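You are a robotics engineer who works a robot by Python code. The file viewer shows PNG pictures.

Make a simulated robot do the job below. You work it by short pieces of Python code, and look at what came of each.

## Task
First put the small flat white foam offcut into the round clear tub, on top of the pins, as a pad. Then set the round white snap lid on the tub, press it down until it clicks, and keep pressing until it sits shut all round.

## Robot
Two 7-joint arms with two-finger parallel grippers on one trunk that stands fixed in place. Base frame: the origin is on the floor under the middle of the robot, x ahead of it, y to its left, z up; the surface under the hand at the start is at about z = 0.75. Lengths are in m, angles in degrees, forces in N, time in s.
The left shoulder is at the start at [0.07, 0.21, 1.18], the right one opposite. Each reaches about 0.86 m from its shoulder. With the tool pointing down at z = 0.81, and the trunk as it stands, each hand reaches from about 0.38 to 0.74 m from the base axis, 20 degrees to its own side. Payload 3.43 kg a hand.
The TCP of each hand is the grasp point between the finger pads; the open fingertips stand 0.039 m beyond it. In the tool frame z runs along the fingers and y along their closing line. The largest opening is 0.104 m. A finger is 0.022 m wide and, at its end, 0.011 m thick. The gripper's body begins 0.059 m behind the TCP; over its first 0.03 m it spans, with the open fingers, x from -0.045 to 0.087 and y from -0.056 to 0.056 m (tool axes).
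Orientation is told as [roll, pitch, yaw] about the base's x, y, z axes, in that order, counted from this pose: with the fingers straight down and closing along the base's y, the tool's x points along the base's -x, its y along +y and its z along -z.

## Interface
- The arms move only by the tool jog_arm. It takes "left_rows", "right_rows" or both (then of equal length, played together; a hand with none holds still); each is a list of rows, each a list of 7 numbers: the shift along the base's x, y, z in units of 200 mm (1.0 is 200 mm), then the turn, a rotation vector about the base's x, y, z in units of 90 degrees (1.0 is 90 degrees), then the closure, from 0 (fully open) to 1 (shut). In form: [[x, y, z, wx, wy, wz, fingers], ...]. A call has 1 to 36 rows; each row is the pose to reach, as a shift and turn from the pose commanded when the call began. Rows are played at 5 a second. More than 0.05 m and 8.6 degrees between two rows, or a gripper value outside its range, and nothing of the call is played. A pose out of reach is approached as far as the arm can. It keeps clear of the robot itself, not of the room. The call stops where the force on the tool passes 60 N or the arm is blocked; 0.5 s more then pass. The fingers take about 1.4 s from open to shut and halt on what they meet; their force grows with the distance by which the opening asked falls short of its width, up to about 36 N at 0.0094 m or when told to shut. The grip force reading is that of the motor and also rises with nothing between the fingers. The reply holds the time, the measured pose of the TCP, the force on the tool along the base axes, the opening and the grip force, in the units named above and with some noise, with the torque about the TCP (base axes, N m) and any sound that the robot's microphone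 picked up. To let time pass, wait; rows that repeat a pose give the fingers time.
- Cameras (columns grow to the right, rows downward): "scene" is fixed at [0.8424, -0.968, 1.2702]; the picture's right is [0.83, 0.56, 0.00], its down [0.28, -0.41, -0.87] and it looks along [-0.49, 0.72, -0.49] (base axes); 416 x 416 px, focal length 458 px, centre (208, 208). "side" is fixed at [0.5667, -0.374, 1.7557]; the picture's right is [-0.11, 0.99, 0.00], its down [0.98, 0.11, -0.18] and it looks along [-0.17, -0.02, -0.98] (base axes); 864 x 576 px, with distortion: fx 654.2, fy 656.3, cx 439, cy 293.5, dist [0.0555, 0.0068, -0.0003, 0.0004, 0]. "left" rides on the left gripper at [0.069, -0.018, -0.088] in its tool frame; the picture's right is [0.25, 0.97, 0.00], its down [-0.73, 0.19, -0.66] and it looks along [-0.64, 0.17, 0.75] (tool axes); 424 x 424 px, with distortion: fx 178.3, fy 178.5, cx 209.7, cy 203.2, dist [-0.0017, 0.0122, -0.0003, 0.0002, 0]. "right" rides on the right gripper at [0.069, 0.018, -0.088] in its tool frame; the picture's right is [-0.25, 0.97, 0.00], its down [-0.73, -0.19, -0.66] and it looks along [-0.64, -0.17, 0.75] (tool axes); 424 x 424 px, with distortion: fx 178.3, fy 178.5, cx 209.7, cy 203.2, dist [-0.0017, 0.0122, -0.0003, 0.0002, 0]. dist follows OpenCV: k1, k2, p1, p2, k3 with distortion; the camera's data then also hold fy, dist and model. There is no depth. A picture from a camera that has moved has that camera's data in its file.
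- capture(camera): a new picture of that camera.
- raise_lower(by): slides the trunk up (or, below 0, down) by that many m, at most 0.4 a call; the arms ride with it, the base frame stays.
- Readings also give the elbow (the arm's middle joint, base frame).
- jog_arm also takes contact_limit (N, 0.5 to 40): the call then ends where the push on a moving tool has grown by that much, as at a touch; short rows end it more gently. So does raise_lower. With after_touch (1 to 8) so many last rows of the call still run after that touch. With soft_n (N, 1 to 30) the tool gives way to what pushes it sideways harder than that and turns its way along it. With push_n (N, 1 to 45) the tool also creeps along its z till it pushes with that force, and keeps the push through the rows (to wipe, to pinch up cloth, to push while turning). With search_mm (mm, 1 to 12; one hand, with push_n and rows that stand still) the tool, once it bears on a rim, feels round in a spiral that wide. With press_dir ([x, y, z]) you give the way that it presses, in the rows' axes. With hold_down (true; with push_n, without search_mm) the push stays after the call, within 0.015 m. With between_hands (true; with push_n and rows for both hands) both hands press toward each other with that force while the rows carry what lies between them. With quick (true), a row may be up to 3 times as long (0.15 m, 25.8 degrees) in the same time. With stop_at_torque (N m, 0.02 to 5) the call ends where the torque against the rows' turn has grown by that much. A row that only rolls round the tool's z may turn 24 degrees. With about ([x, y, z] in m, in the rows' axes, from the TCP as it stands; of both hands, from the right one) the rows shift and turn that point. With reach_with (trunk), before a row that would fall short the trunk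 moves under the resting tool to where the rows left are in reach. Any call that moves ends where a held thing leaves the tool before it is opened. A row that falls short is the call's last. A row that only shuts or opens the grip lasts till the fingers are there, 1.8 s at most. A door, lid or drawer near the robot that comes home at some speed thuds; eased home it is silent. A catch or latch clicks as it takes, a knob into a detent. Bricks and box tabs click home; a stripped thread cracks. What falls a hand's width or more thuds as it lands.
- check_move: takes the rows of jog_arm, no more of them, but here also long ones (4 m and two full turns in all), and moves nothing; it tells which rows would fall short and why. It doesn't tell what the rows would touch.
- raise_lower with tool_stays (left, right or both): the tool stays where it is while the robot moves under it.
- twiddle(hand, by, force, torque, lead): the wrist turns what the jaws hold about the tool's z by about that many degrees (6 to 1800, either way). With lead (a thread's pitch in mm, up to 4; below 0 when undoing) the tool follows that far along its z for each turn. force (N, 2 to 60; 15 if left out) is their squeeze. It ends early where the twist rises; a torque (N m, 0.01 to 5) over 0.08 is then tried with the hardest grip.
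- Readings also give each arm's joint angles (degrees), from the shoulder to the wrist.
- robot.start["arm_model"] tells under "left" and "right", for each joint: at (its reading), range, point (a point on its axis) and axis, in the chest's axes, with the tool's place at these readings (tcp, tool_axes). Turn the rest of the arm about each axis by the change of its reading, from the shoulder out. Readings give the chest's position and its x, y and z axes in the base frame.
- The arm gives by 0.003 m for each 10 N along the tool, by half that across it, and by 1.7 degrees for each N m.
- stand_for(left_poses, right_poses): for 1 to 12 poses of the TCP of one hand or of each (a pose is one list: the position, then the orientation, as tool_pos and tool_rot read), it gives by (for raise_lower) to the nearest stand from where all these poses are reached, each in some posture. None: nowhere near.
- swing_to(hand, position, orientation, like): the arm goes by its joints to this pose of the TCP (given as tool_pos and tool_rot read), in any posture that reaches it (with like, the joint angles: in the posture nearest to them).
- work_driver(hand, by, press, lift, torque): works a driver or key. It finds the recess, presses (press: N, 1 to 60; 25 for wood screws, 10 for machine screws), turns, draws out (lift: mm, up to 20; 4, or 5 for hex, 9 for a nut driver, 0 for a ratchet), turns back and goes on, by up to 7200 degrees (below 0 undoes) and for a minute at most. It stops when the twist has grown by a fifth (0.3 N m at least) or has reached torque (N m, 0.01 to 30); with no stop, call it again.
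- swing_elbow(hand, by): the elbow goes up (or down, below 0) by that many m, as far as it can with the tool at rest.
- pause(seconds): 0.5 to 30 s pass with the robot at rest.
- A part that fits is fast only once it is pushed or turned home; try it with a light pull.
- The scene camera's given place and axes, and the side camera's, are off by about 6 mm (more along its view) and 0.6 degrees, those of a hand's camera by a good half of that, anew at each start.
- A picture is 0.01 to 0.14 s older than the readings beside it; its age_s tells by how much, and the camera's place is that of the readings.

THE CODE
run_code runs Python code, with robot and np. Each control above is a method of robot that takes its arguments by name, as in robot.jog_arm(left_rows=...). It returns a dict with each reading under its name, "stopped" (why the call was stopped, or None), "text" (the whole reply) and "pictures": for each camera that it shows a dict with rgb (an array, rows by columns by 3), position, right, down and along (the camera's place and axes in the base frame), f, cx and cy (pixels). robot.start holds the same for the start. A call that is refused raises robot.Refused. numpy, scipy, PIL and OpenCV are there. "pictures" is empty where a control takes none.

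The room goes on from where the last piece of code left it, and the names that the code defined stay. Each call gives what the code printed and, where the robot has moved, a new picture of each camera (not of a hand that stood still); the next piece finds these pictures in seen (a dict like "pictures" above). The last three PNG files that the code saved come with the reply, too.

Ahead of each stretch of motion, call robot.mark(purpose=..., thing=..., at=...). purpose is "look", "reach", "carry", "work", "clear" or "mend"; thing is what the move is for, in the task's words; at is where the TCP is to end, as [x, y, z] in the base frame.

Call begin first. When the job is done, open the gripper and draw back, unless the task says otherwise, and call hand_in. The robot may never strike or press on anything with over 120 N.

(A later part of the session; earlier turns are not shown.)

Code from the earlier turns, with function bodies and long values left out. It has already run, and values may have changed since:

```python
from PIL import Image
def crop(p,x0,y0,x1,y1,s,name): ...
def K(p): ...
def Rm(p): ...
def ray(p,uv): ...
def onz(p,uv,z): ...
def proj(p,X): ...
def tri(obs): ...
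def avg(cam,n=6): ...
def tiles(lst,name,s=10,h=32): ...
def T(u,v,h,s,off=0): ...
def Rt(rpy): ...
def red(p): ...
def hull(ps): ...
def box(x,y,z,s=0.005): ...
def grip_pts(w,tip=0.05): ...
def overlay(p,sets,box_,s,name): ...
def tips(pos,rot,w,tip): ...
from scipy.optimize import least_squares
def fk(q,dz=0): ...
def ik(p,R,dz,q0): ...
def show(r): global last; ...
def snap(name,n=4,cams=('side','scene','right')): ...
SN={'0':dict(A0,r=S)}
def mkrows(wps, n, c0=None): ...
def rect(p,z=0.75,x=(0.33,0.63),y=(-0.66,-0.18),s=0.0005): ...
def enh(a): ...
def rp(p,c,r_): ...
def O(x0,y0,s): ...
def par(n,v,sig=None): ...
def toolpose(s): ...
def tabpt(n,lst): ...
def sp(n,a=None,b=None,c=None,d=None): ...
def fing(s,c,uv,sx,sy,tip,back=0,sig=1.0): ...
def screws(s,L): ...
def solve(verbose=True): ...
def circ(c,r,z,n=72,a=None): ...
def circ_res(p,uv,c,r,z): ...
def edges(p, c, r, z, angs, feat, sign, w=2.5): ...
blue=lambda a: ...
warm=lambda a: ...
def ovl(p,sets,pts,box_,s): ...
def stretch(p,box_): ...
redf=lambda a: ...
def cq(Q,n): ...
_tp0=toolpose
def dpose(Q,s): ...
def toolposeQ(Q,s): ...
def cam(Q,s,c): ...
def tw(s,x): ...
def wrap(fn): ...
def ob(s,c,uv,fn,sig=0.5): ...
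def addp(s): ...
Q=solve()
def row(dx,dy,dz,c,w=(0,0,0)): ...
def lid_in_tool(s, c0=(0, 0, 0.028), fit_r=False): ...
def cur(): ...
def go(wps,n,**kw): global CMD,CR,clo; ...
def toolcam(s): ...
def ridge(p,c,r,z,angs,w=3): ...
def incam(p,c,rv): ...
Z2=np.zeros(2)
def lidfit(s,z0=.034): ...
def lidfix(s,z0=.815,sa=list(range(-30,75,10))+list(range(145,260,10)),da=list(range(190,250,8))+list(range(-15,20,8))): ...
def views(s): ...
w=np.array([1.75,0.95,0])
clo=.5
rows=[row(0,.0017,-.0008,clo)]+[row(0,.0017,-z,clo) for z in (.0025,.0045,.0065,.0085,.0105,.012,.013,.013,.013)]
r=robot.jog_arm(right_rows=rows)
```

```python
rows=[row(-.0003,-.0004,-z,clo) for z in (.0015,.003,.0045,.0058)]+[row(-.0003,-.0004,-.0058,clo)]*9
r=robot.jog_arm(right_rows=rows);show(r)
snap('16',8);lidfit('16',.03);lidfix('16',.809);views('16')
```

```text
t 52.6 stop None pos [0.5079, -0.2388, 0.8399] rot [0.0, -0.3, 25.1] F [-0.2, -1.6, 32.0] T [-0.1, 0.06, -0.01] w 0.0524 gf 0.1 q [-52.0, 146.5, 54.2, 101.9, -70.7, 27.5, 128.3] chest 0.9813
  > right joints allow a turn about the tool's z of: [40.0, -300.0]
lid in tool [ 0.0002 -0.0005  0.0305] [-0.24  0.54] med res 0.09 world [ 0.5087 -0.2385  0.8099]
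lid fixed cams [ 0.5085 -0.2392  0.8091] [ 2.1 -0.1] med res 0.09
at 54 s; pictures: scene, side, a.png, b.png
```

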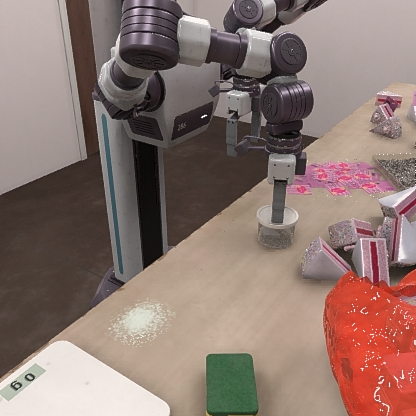

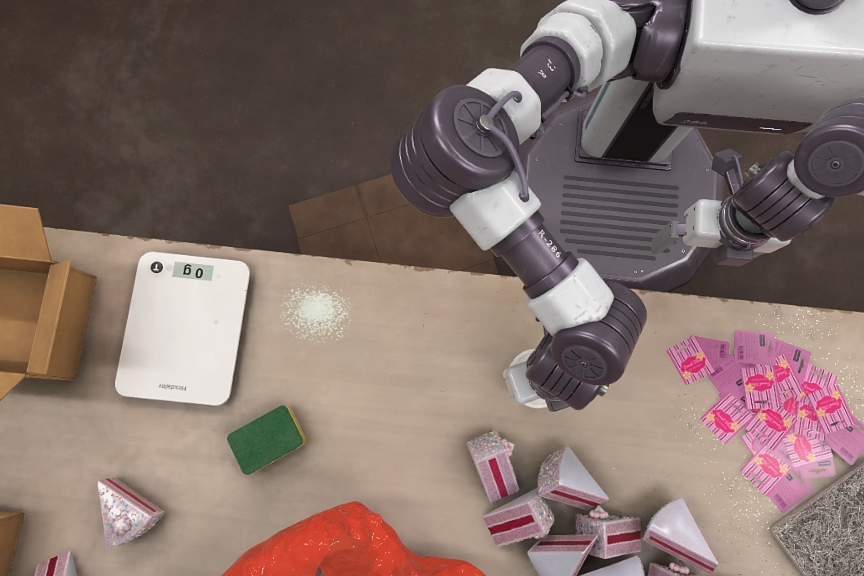

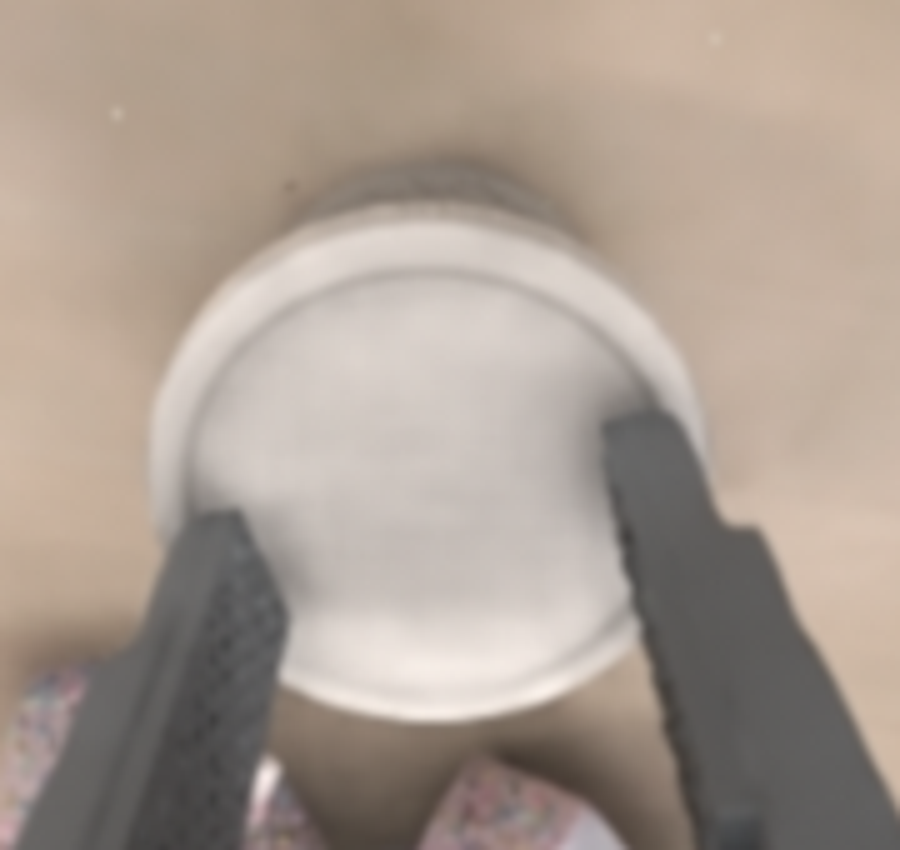

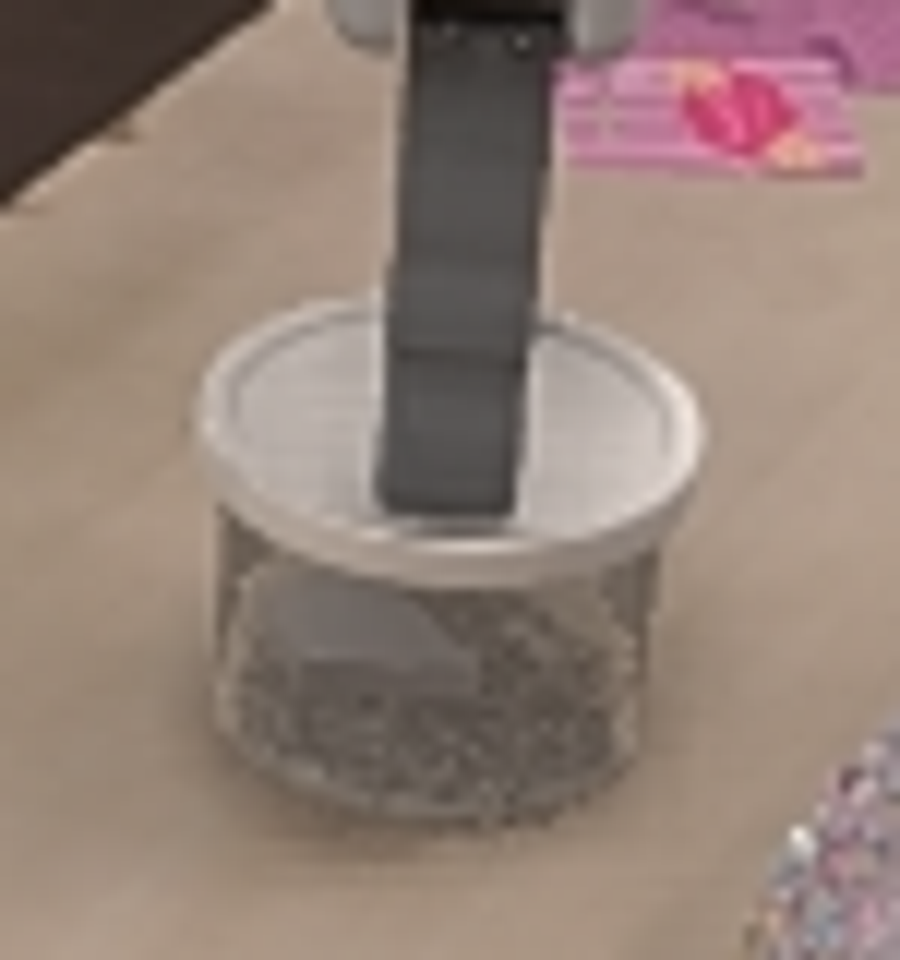

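```python
robot.mark(purpose='work',thing='round white snap lid',at=[0.508,-0.240,0.839])
rows=[row(0,0,z,clo) for z in (.006,.014,.020,.023)]+[row(0,0,.023,clo,(0,0,a)) for a in (6,19,36,54,71,84,90)]+[row(0,0,z,clo,(0,0,90)) for z in (.021,.017,.013,.009,.005,.001,-.002,-.003,-.003,-.003,-.003,-.003,-.003,-.003)]
c=robot.check_move(right_rows=rows);print(c['text'])
if 'every row is in reach' in c['text']:
    r=robot.jog_arm(right_rows=rows);show(r)
    snap('17',8);lidfit('17',.03);views('17')
```

```text
every row is in reach
t 59.1 stop None pos [0.5077, -0.2401, 0.8405] rot [-0.1, 0.4, 115.0] F [-3.9, -9.8, 41.0] T [-0.26, 0.27, 0.03] w 0.0524 gf 0.1 q [-52.0, 147.1, 53.8, 101.4, -70.9, 27.6, 38.1] chest 0.9804
  > right joints allow a turn about the tool's z of: [130.0, -210.0]
lid in tool [-0.0005 -0.0005  0.03  ] [0.07 0.44] med res 0.09 world [ 0.507  -0.2378  0.8097]
at 60 s; pictures: scene, right, side, a.png, b.png
```

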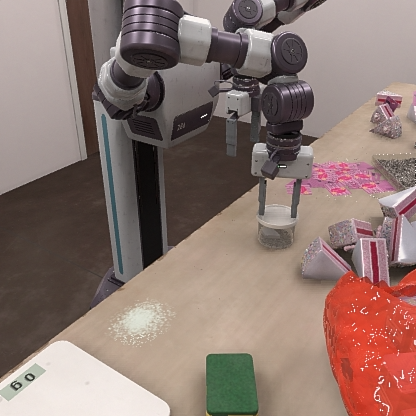

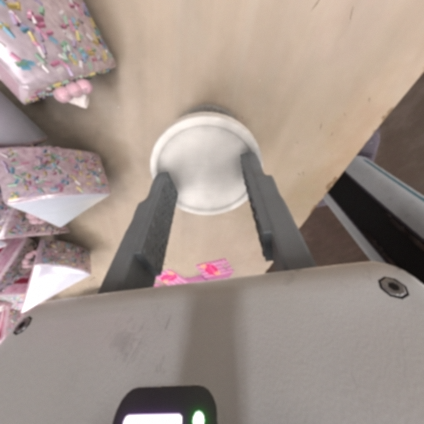

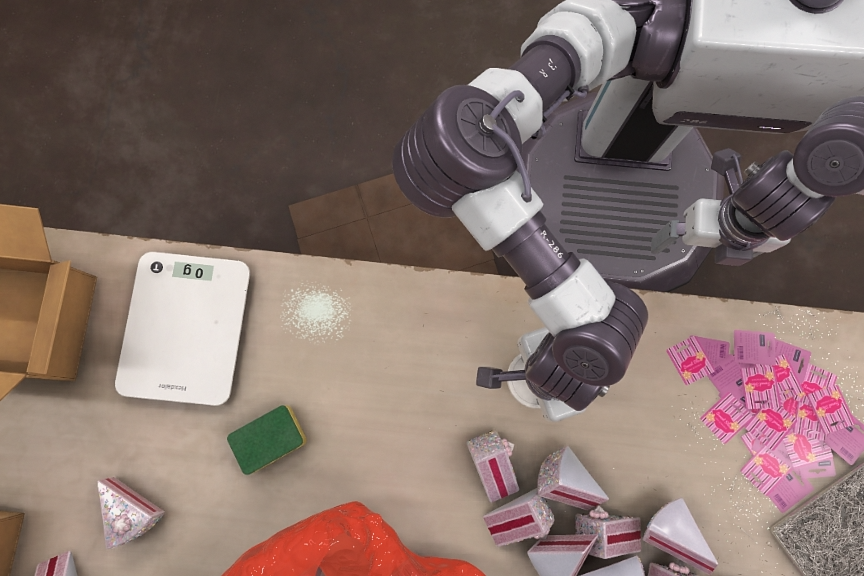

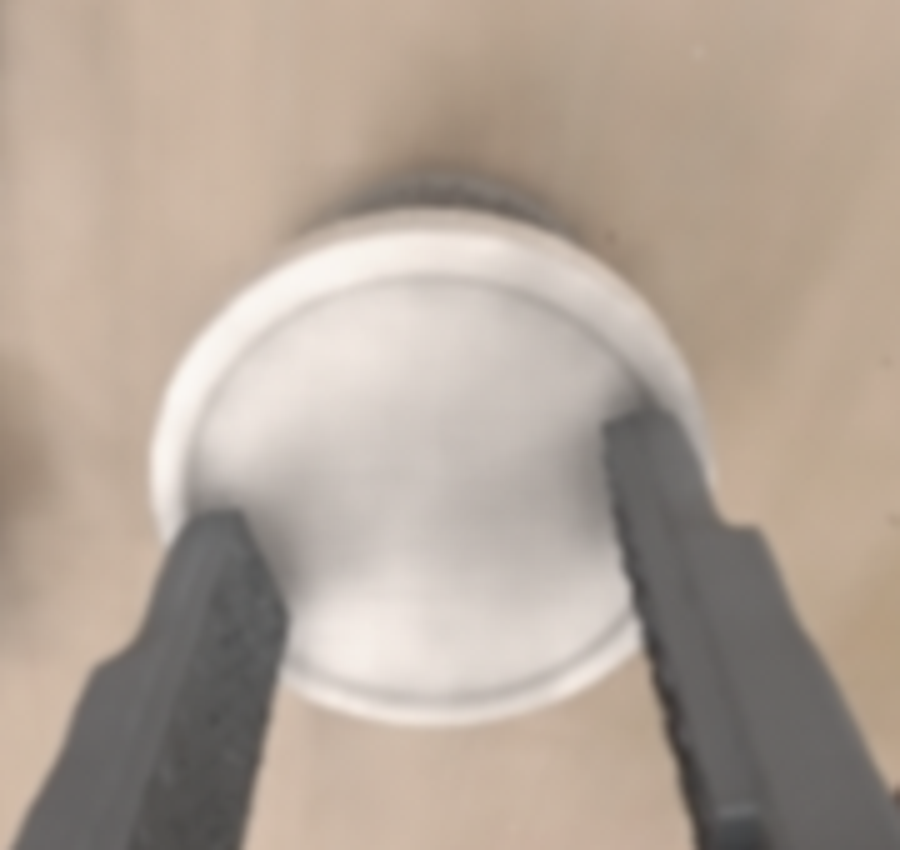

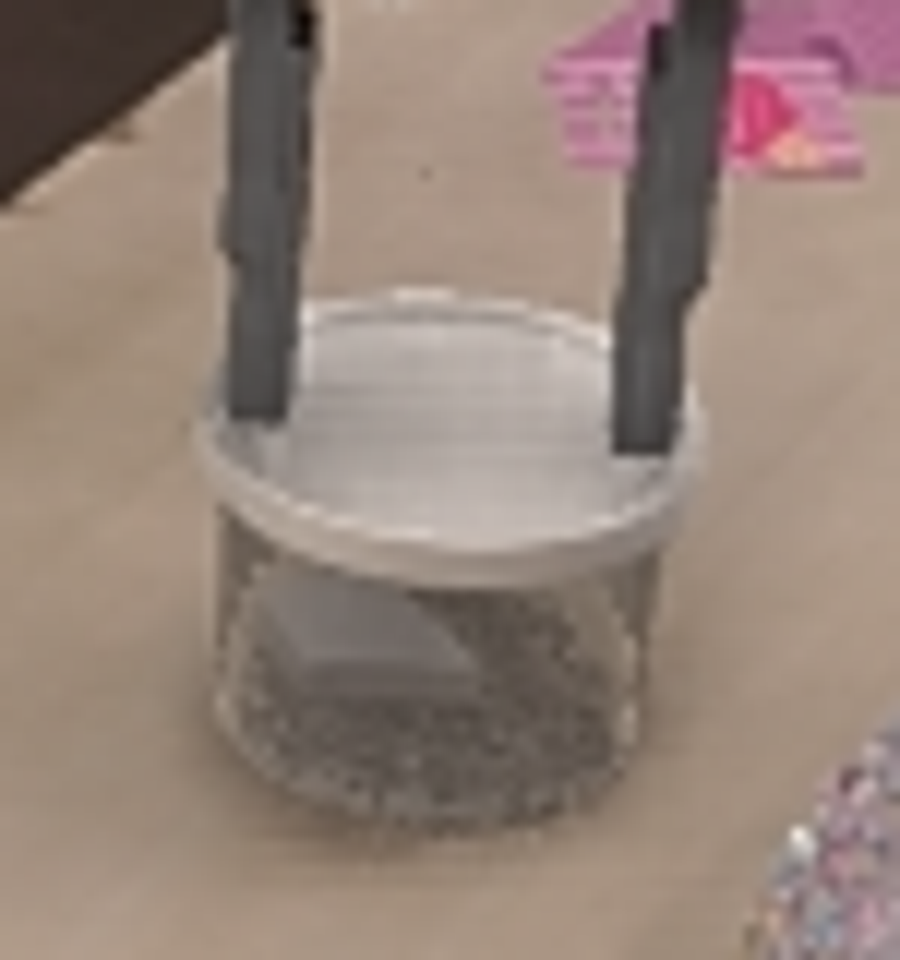

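```python
robot.mark(purpose='work',thing='round white snap lid',at=[0.508,-0.240,0.844])
a,b_=.001,.0013
rows=[row(0,0,.007,.5),row(0,0,.015,.5),row(0,0,.023,.5),row(a,b_,.028,.38),row(a,b_,.030,.24),row(a,b_,.030,.06),row(a,b_,.026,.06),row(a,b_,.019,.06),row(a,b_,.0145,.08),row(a,b_,.0145,.225),row(a,b_,.0145,.225)]
r=robot.jog_arm(right_rows=rows);clo=.225;show(r)
snap('18',6);lidfit('18',.027)
if r['stopped'] is None and 0.083<r['right_width']<0.089:
    r=robot.jog_arm(right_rows=[row(0,0,z,clo) for z in (.002,.005,.008,.008,.008)]);show(r)
    snap('19',6);lidfit('19',.028)
    Image.fromarray(np.hstack([ovl(SN[s]['scene'],[],[],(240,180,315,260),10) for s in ('18','19')])).save('b.png')
    Image.fromarray(np.hstack([ovl(SN[s]['right'],[],[],(120,70,300,240),4) for s in ('18','19')])).save('a.png')
```

```text
t 63.7 stop None pos [0.5062, -0.2393, 0.8375] rot [0.3, -0.2, 115.0] F [0.0, -0.2, -0.5] T [-0.02, -0.01, -0.01] w 0.0865 gf 18.9 q [-52.8, 146.2, 55.8, 102.2, -72.3, 27.3, 38.3] chest 0.9789
  > right joints allow a turn about the tool's z of: [130.0, -210.0]
lid in tool [ 0.0014 -0.0001  0.0269] [0.89 0.27] med res 0.03 world [ 0.5074 -0.2391  0.8092]
t 65.8 stop None pos [0.5084, -0.2388, 0.8449] rot [0.3, -0.2, 115.1] F [-0.4, -0.3, -0.1] T [0.01, 0.01, 0.0] w 0.0865 gf 18.2 q [-52.0, 146.6, 55.7, 101.4, -72.8, 28.3, 37.7] chest 0.9789
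  > right joints allow a turn about the tool's z of: [130.0, -210.0]
lid in tool [ 0.0014 -0.0001  0.0268] [0.86 0.29] med res 0.03 world [ 0.5089 -0.2401  0.8178]
at 67 s; pictures: scene, right, side, b.png, a.png
```

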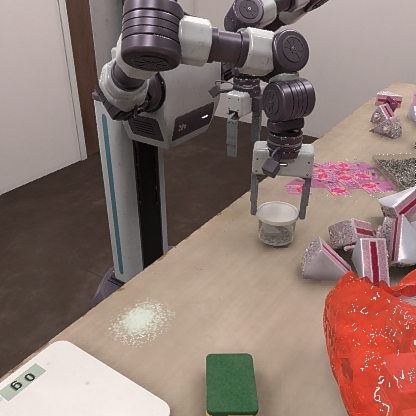

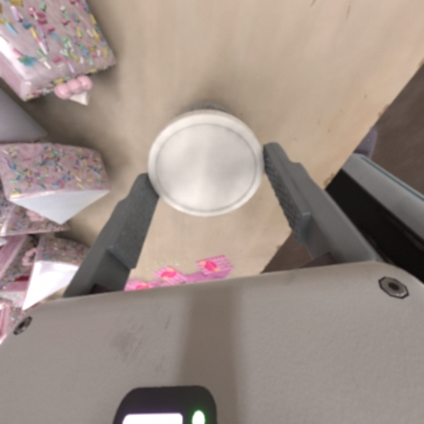

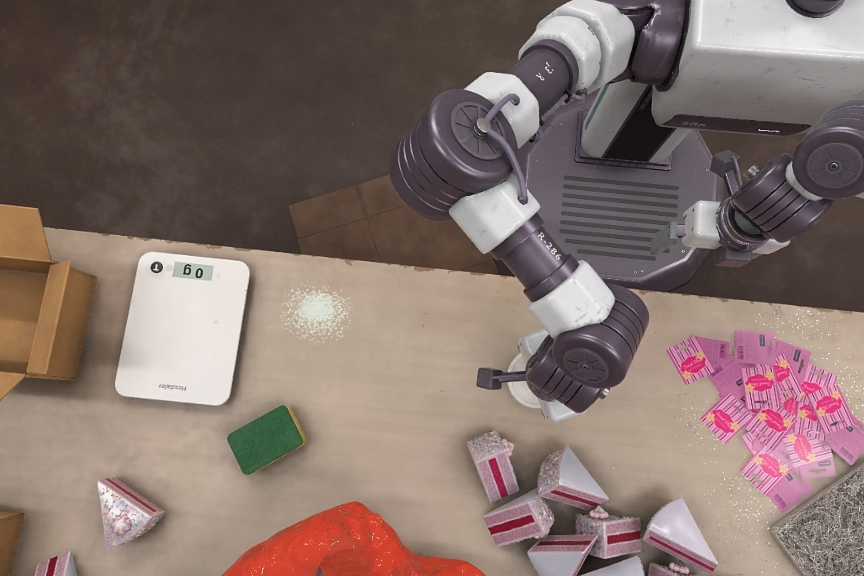

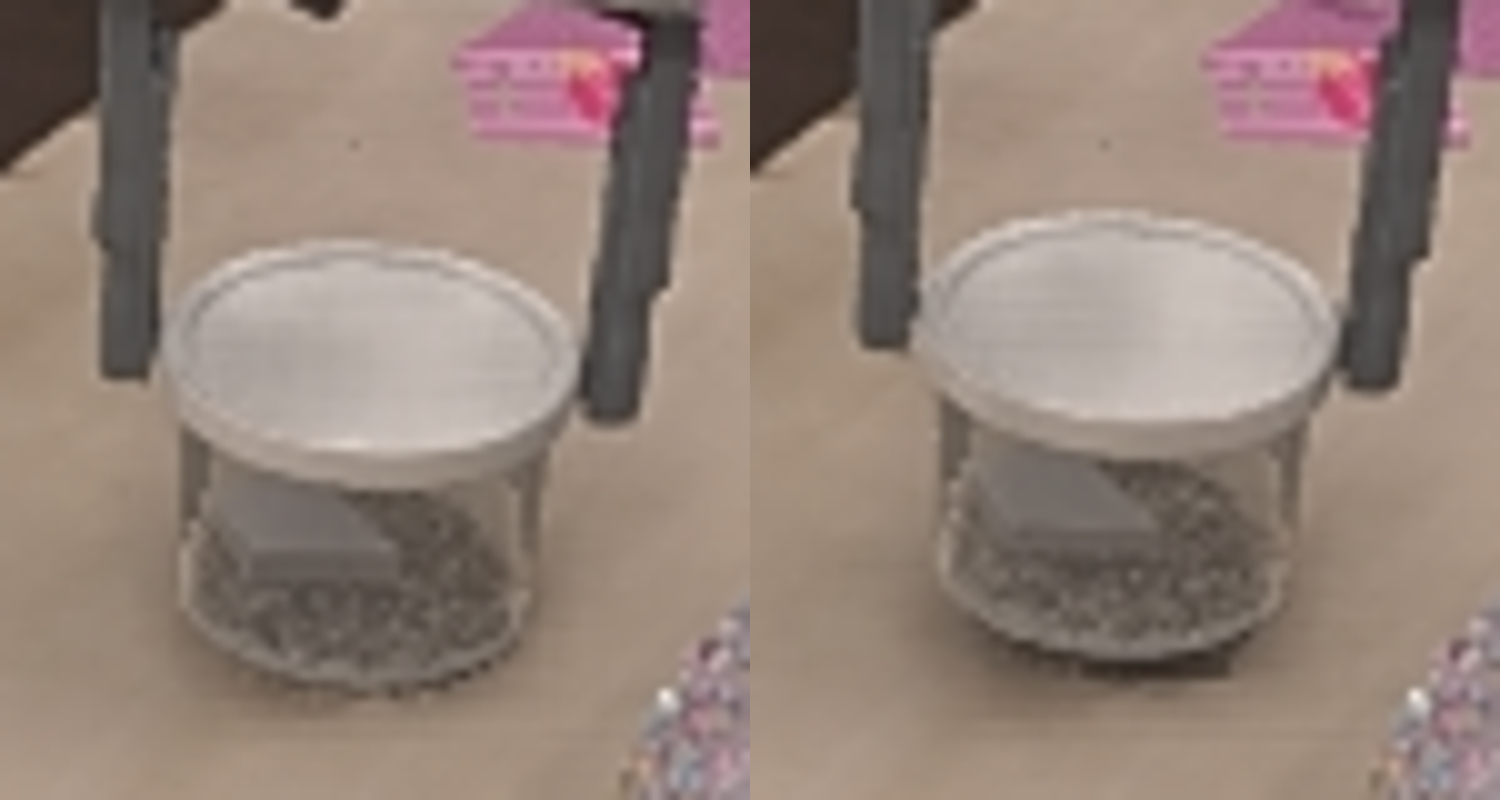

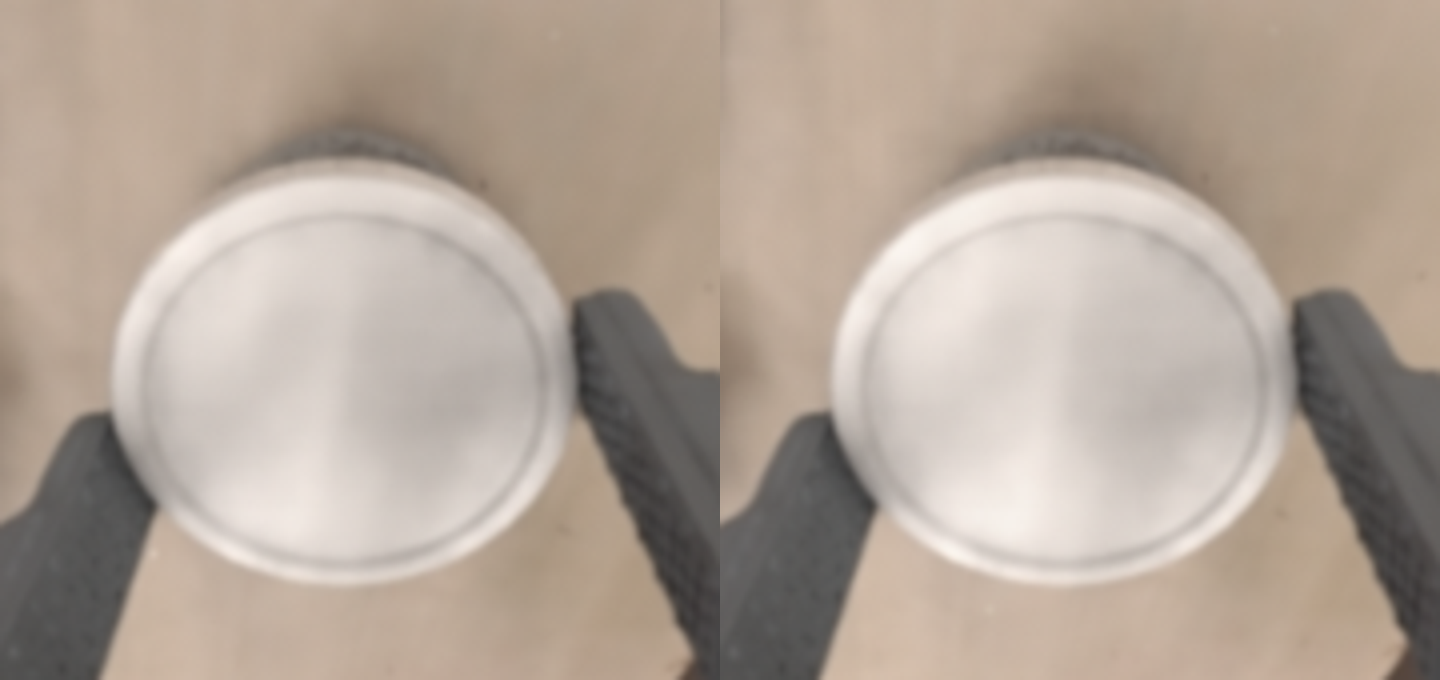

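```python
robot.mark(purpose='carry',thing='round clear tub',at=[0.508,-0.240,0.837])
r=robot.jog_arm(right_rows=[row(0,0,-z,clo) for z in (.003,.006,.0078,.0085)]);show(r)
robot.mark(purpose='clear',thing='round white snap lid',at=[0.45,-0.40,0.95])
rows=[row(0,0,0,0.0),row(0,0,.006,0),row(0,0,.020,0),row(-.002,-.006,.042,0),row(-.010,-.026,.066,0),row(-.022,-.06,.086,0),row(-.036,-.10,.10,0),row(-.048,-.133,.108,0),row(-.055,-.153,.112,0),row(-.058,-.16,.113,0)]
c=robot.check_move(right_rows=rows);print(c['text'])
r=robot.jog_arm(right_rows=rows);clo=0;show(r)
snap('20',8)
ps=cam(Q,'20','scene');pd=cam(Q,'20','side');x=np.array([.508,-.24,.809,0,0])
for w_ in (2,1.2):
    es=ridge(incam(ps,x[:3],x[3:]),Z2,.036,0,range(0,230,10),w_);ed=ridge(incam(pd,x[:3],x[3:]),Z2,.036,0,range(0,360,10),w_)
    r_=least_squares(lambda x:np.r_[circ_res(incam(ps,x[:3],x[3:]),es,Z2,.036,0),circ_res(incam(pd,x[:3],x[3:]),ed,Z2,.036,0)],x,x_scale=[.001]*3+[.01]*2,loss='soft_l1',f_scale=.2);x=r_.x
print(x[:3],np.degrees(x[3:]));lidfix('20',.809,range(0,360,10),range(0,360,10))
Image.fromarray(np.hstack([ovl(SN['20']['scene'],[],[],(240,185,315,260),9),ovl(SN['20']['side'],[],[],(498,340,573,415),9)])).save('b.png')
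```

```text
t 67.9 stop None pos [0.5072, -0.2386, 0.8369] rot [0.4, -0.3, 115.1] F [1.1, -0.9, 0.1] T [0.01, 0.02, 0.0] w 0.0865 gf 18.6 q [-52.7, 146.4, 55.5, 102.0, -72.1, 27.4, 38.2] chest 0.9789
  > right joints allow a turn about the tool's z of: [130.0, -210.0]
every row is in reach
t 70.8 stop None pos [0.4495, -0.4013, 0.9482] rot [0.1, -0.3, 115.0] F [-0.3, -0.1, 1.0] T [-0.01, -0.04, 0.0] w 0.1036 gf 0.1 q [-22.4, 141.0, 23.0, 97.1, -72.8, 44.3, 10.0] chest 0.9803
  > right joints allow a turn about the tool's z of: [160.0, -180.0]
[ 0.50943282 -0.23975533  0.80887231] [-0.34778033 -0.04800063]
lid fixed cams [ 0.5095 -0.2401  0.81  ] [0.35 0.03] med res 0.06
at 72 s; pictures: scene, right, side, b.png
```

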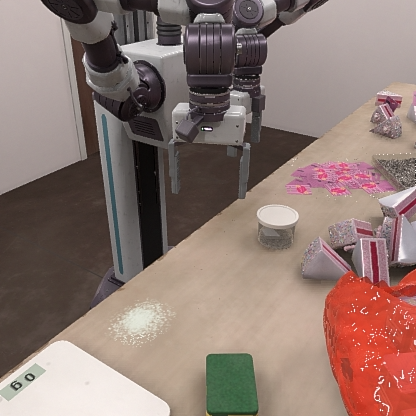

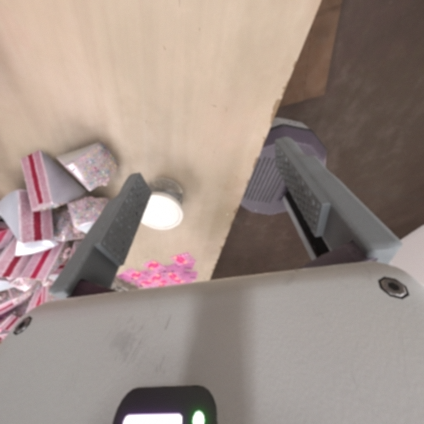

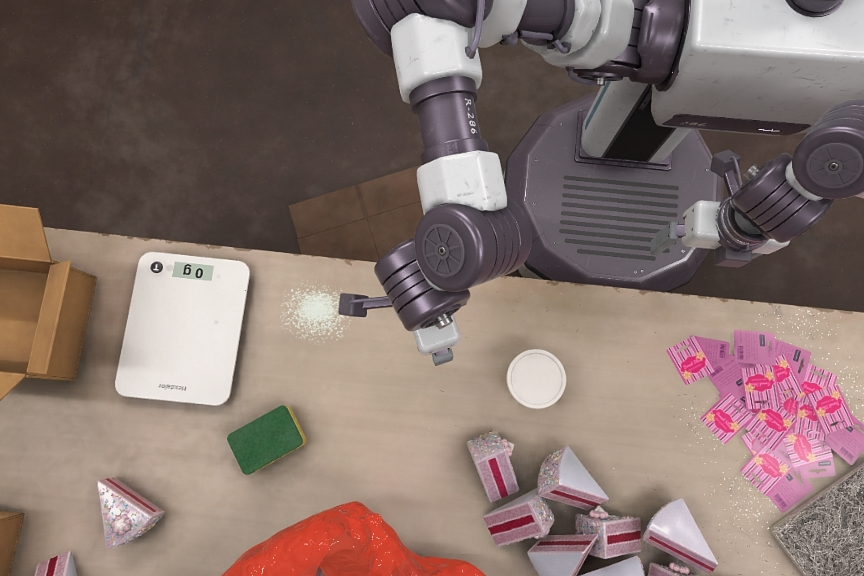

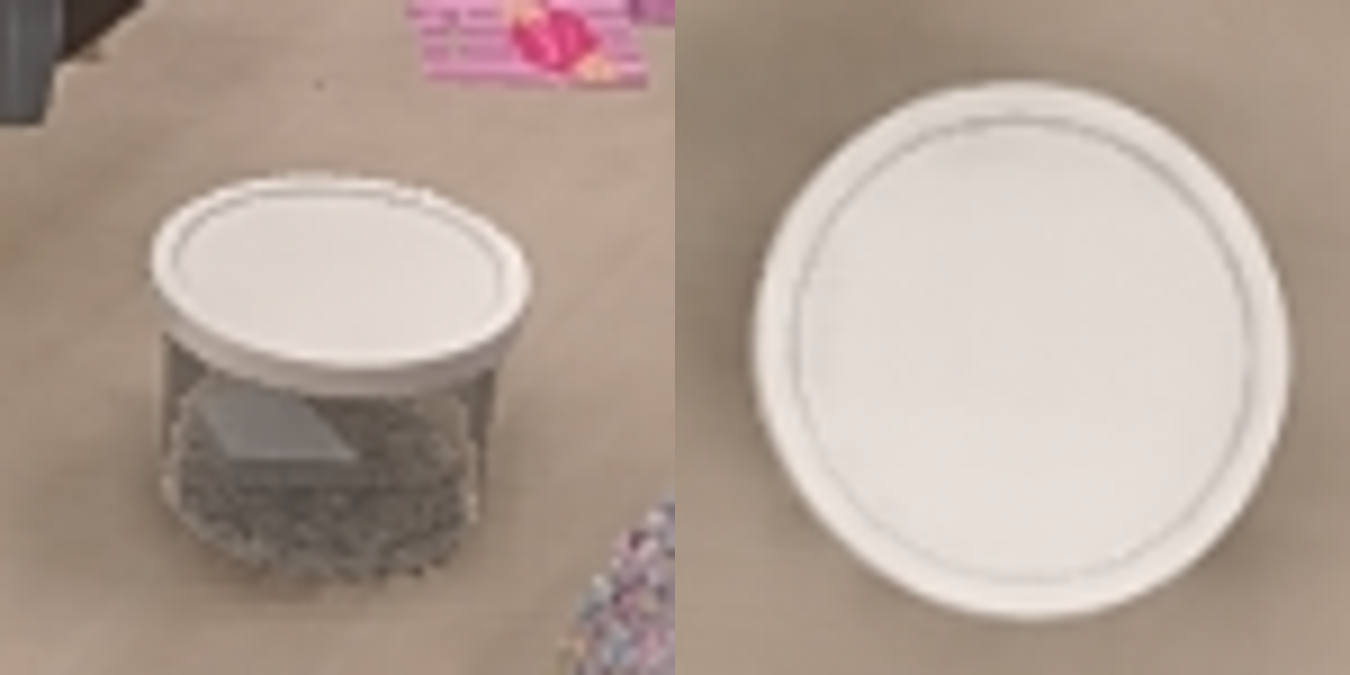

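Request:
hand_in()

```text
Handed in.
```

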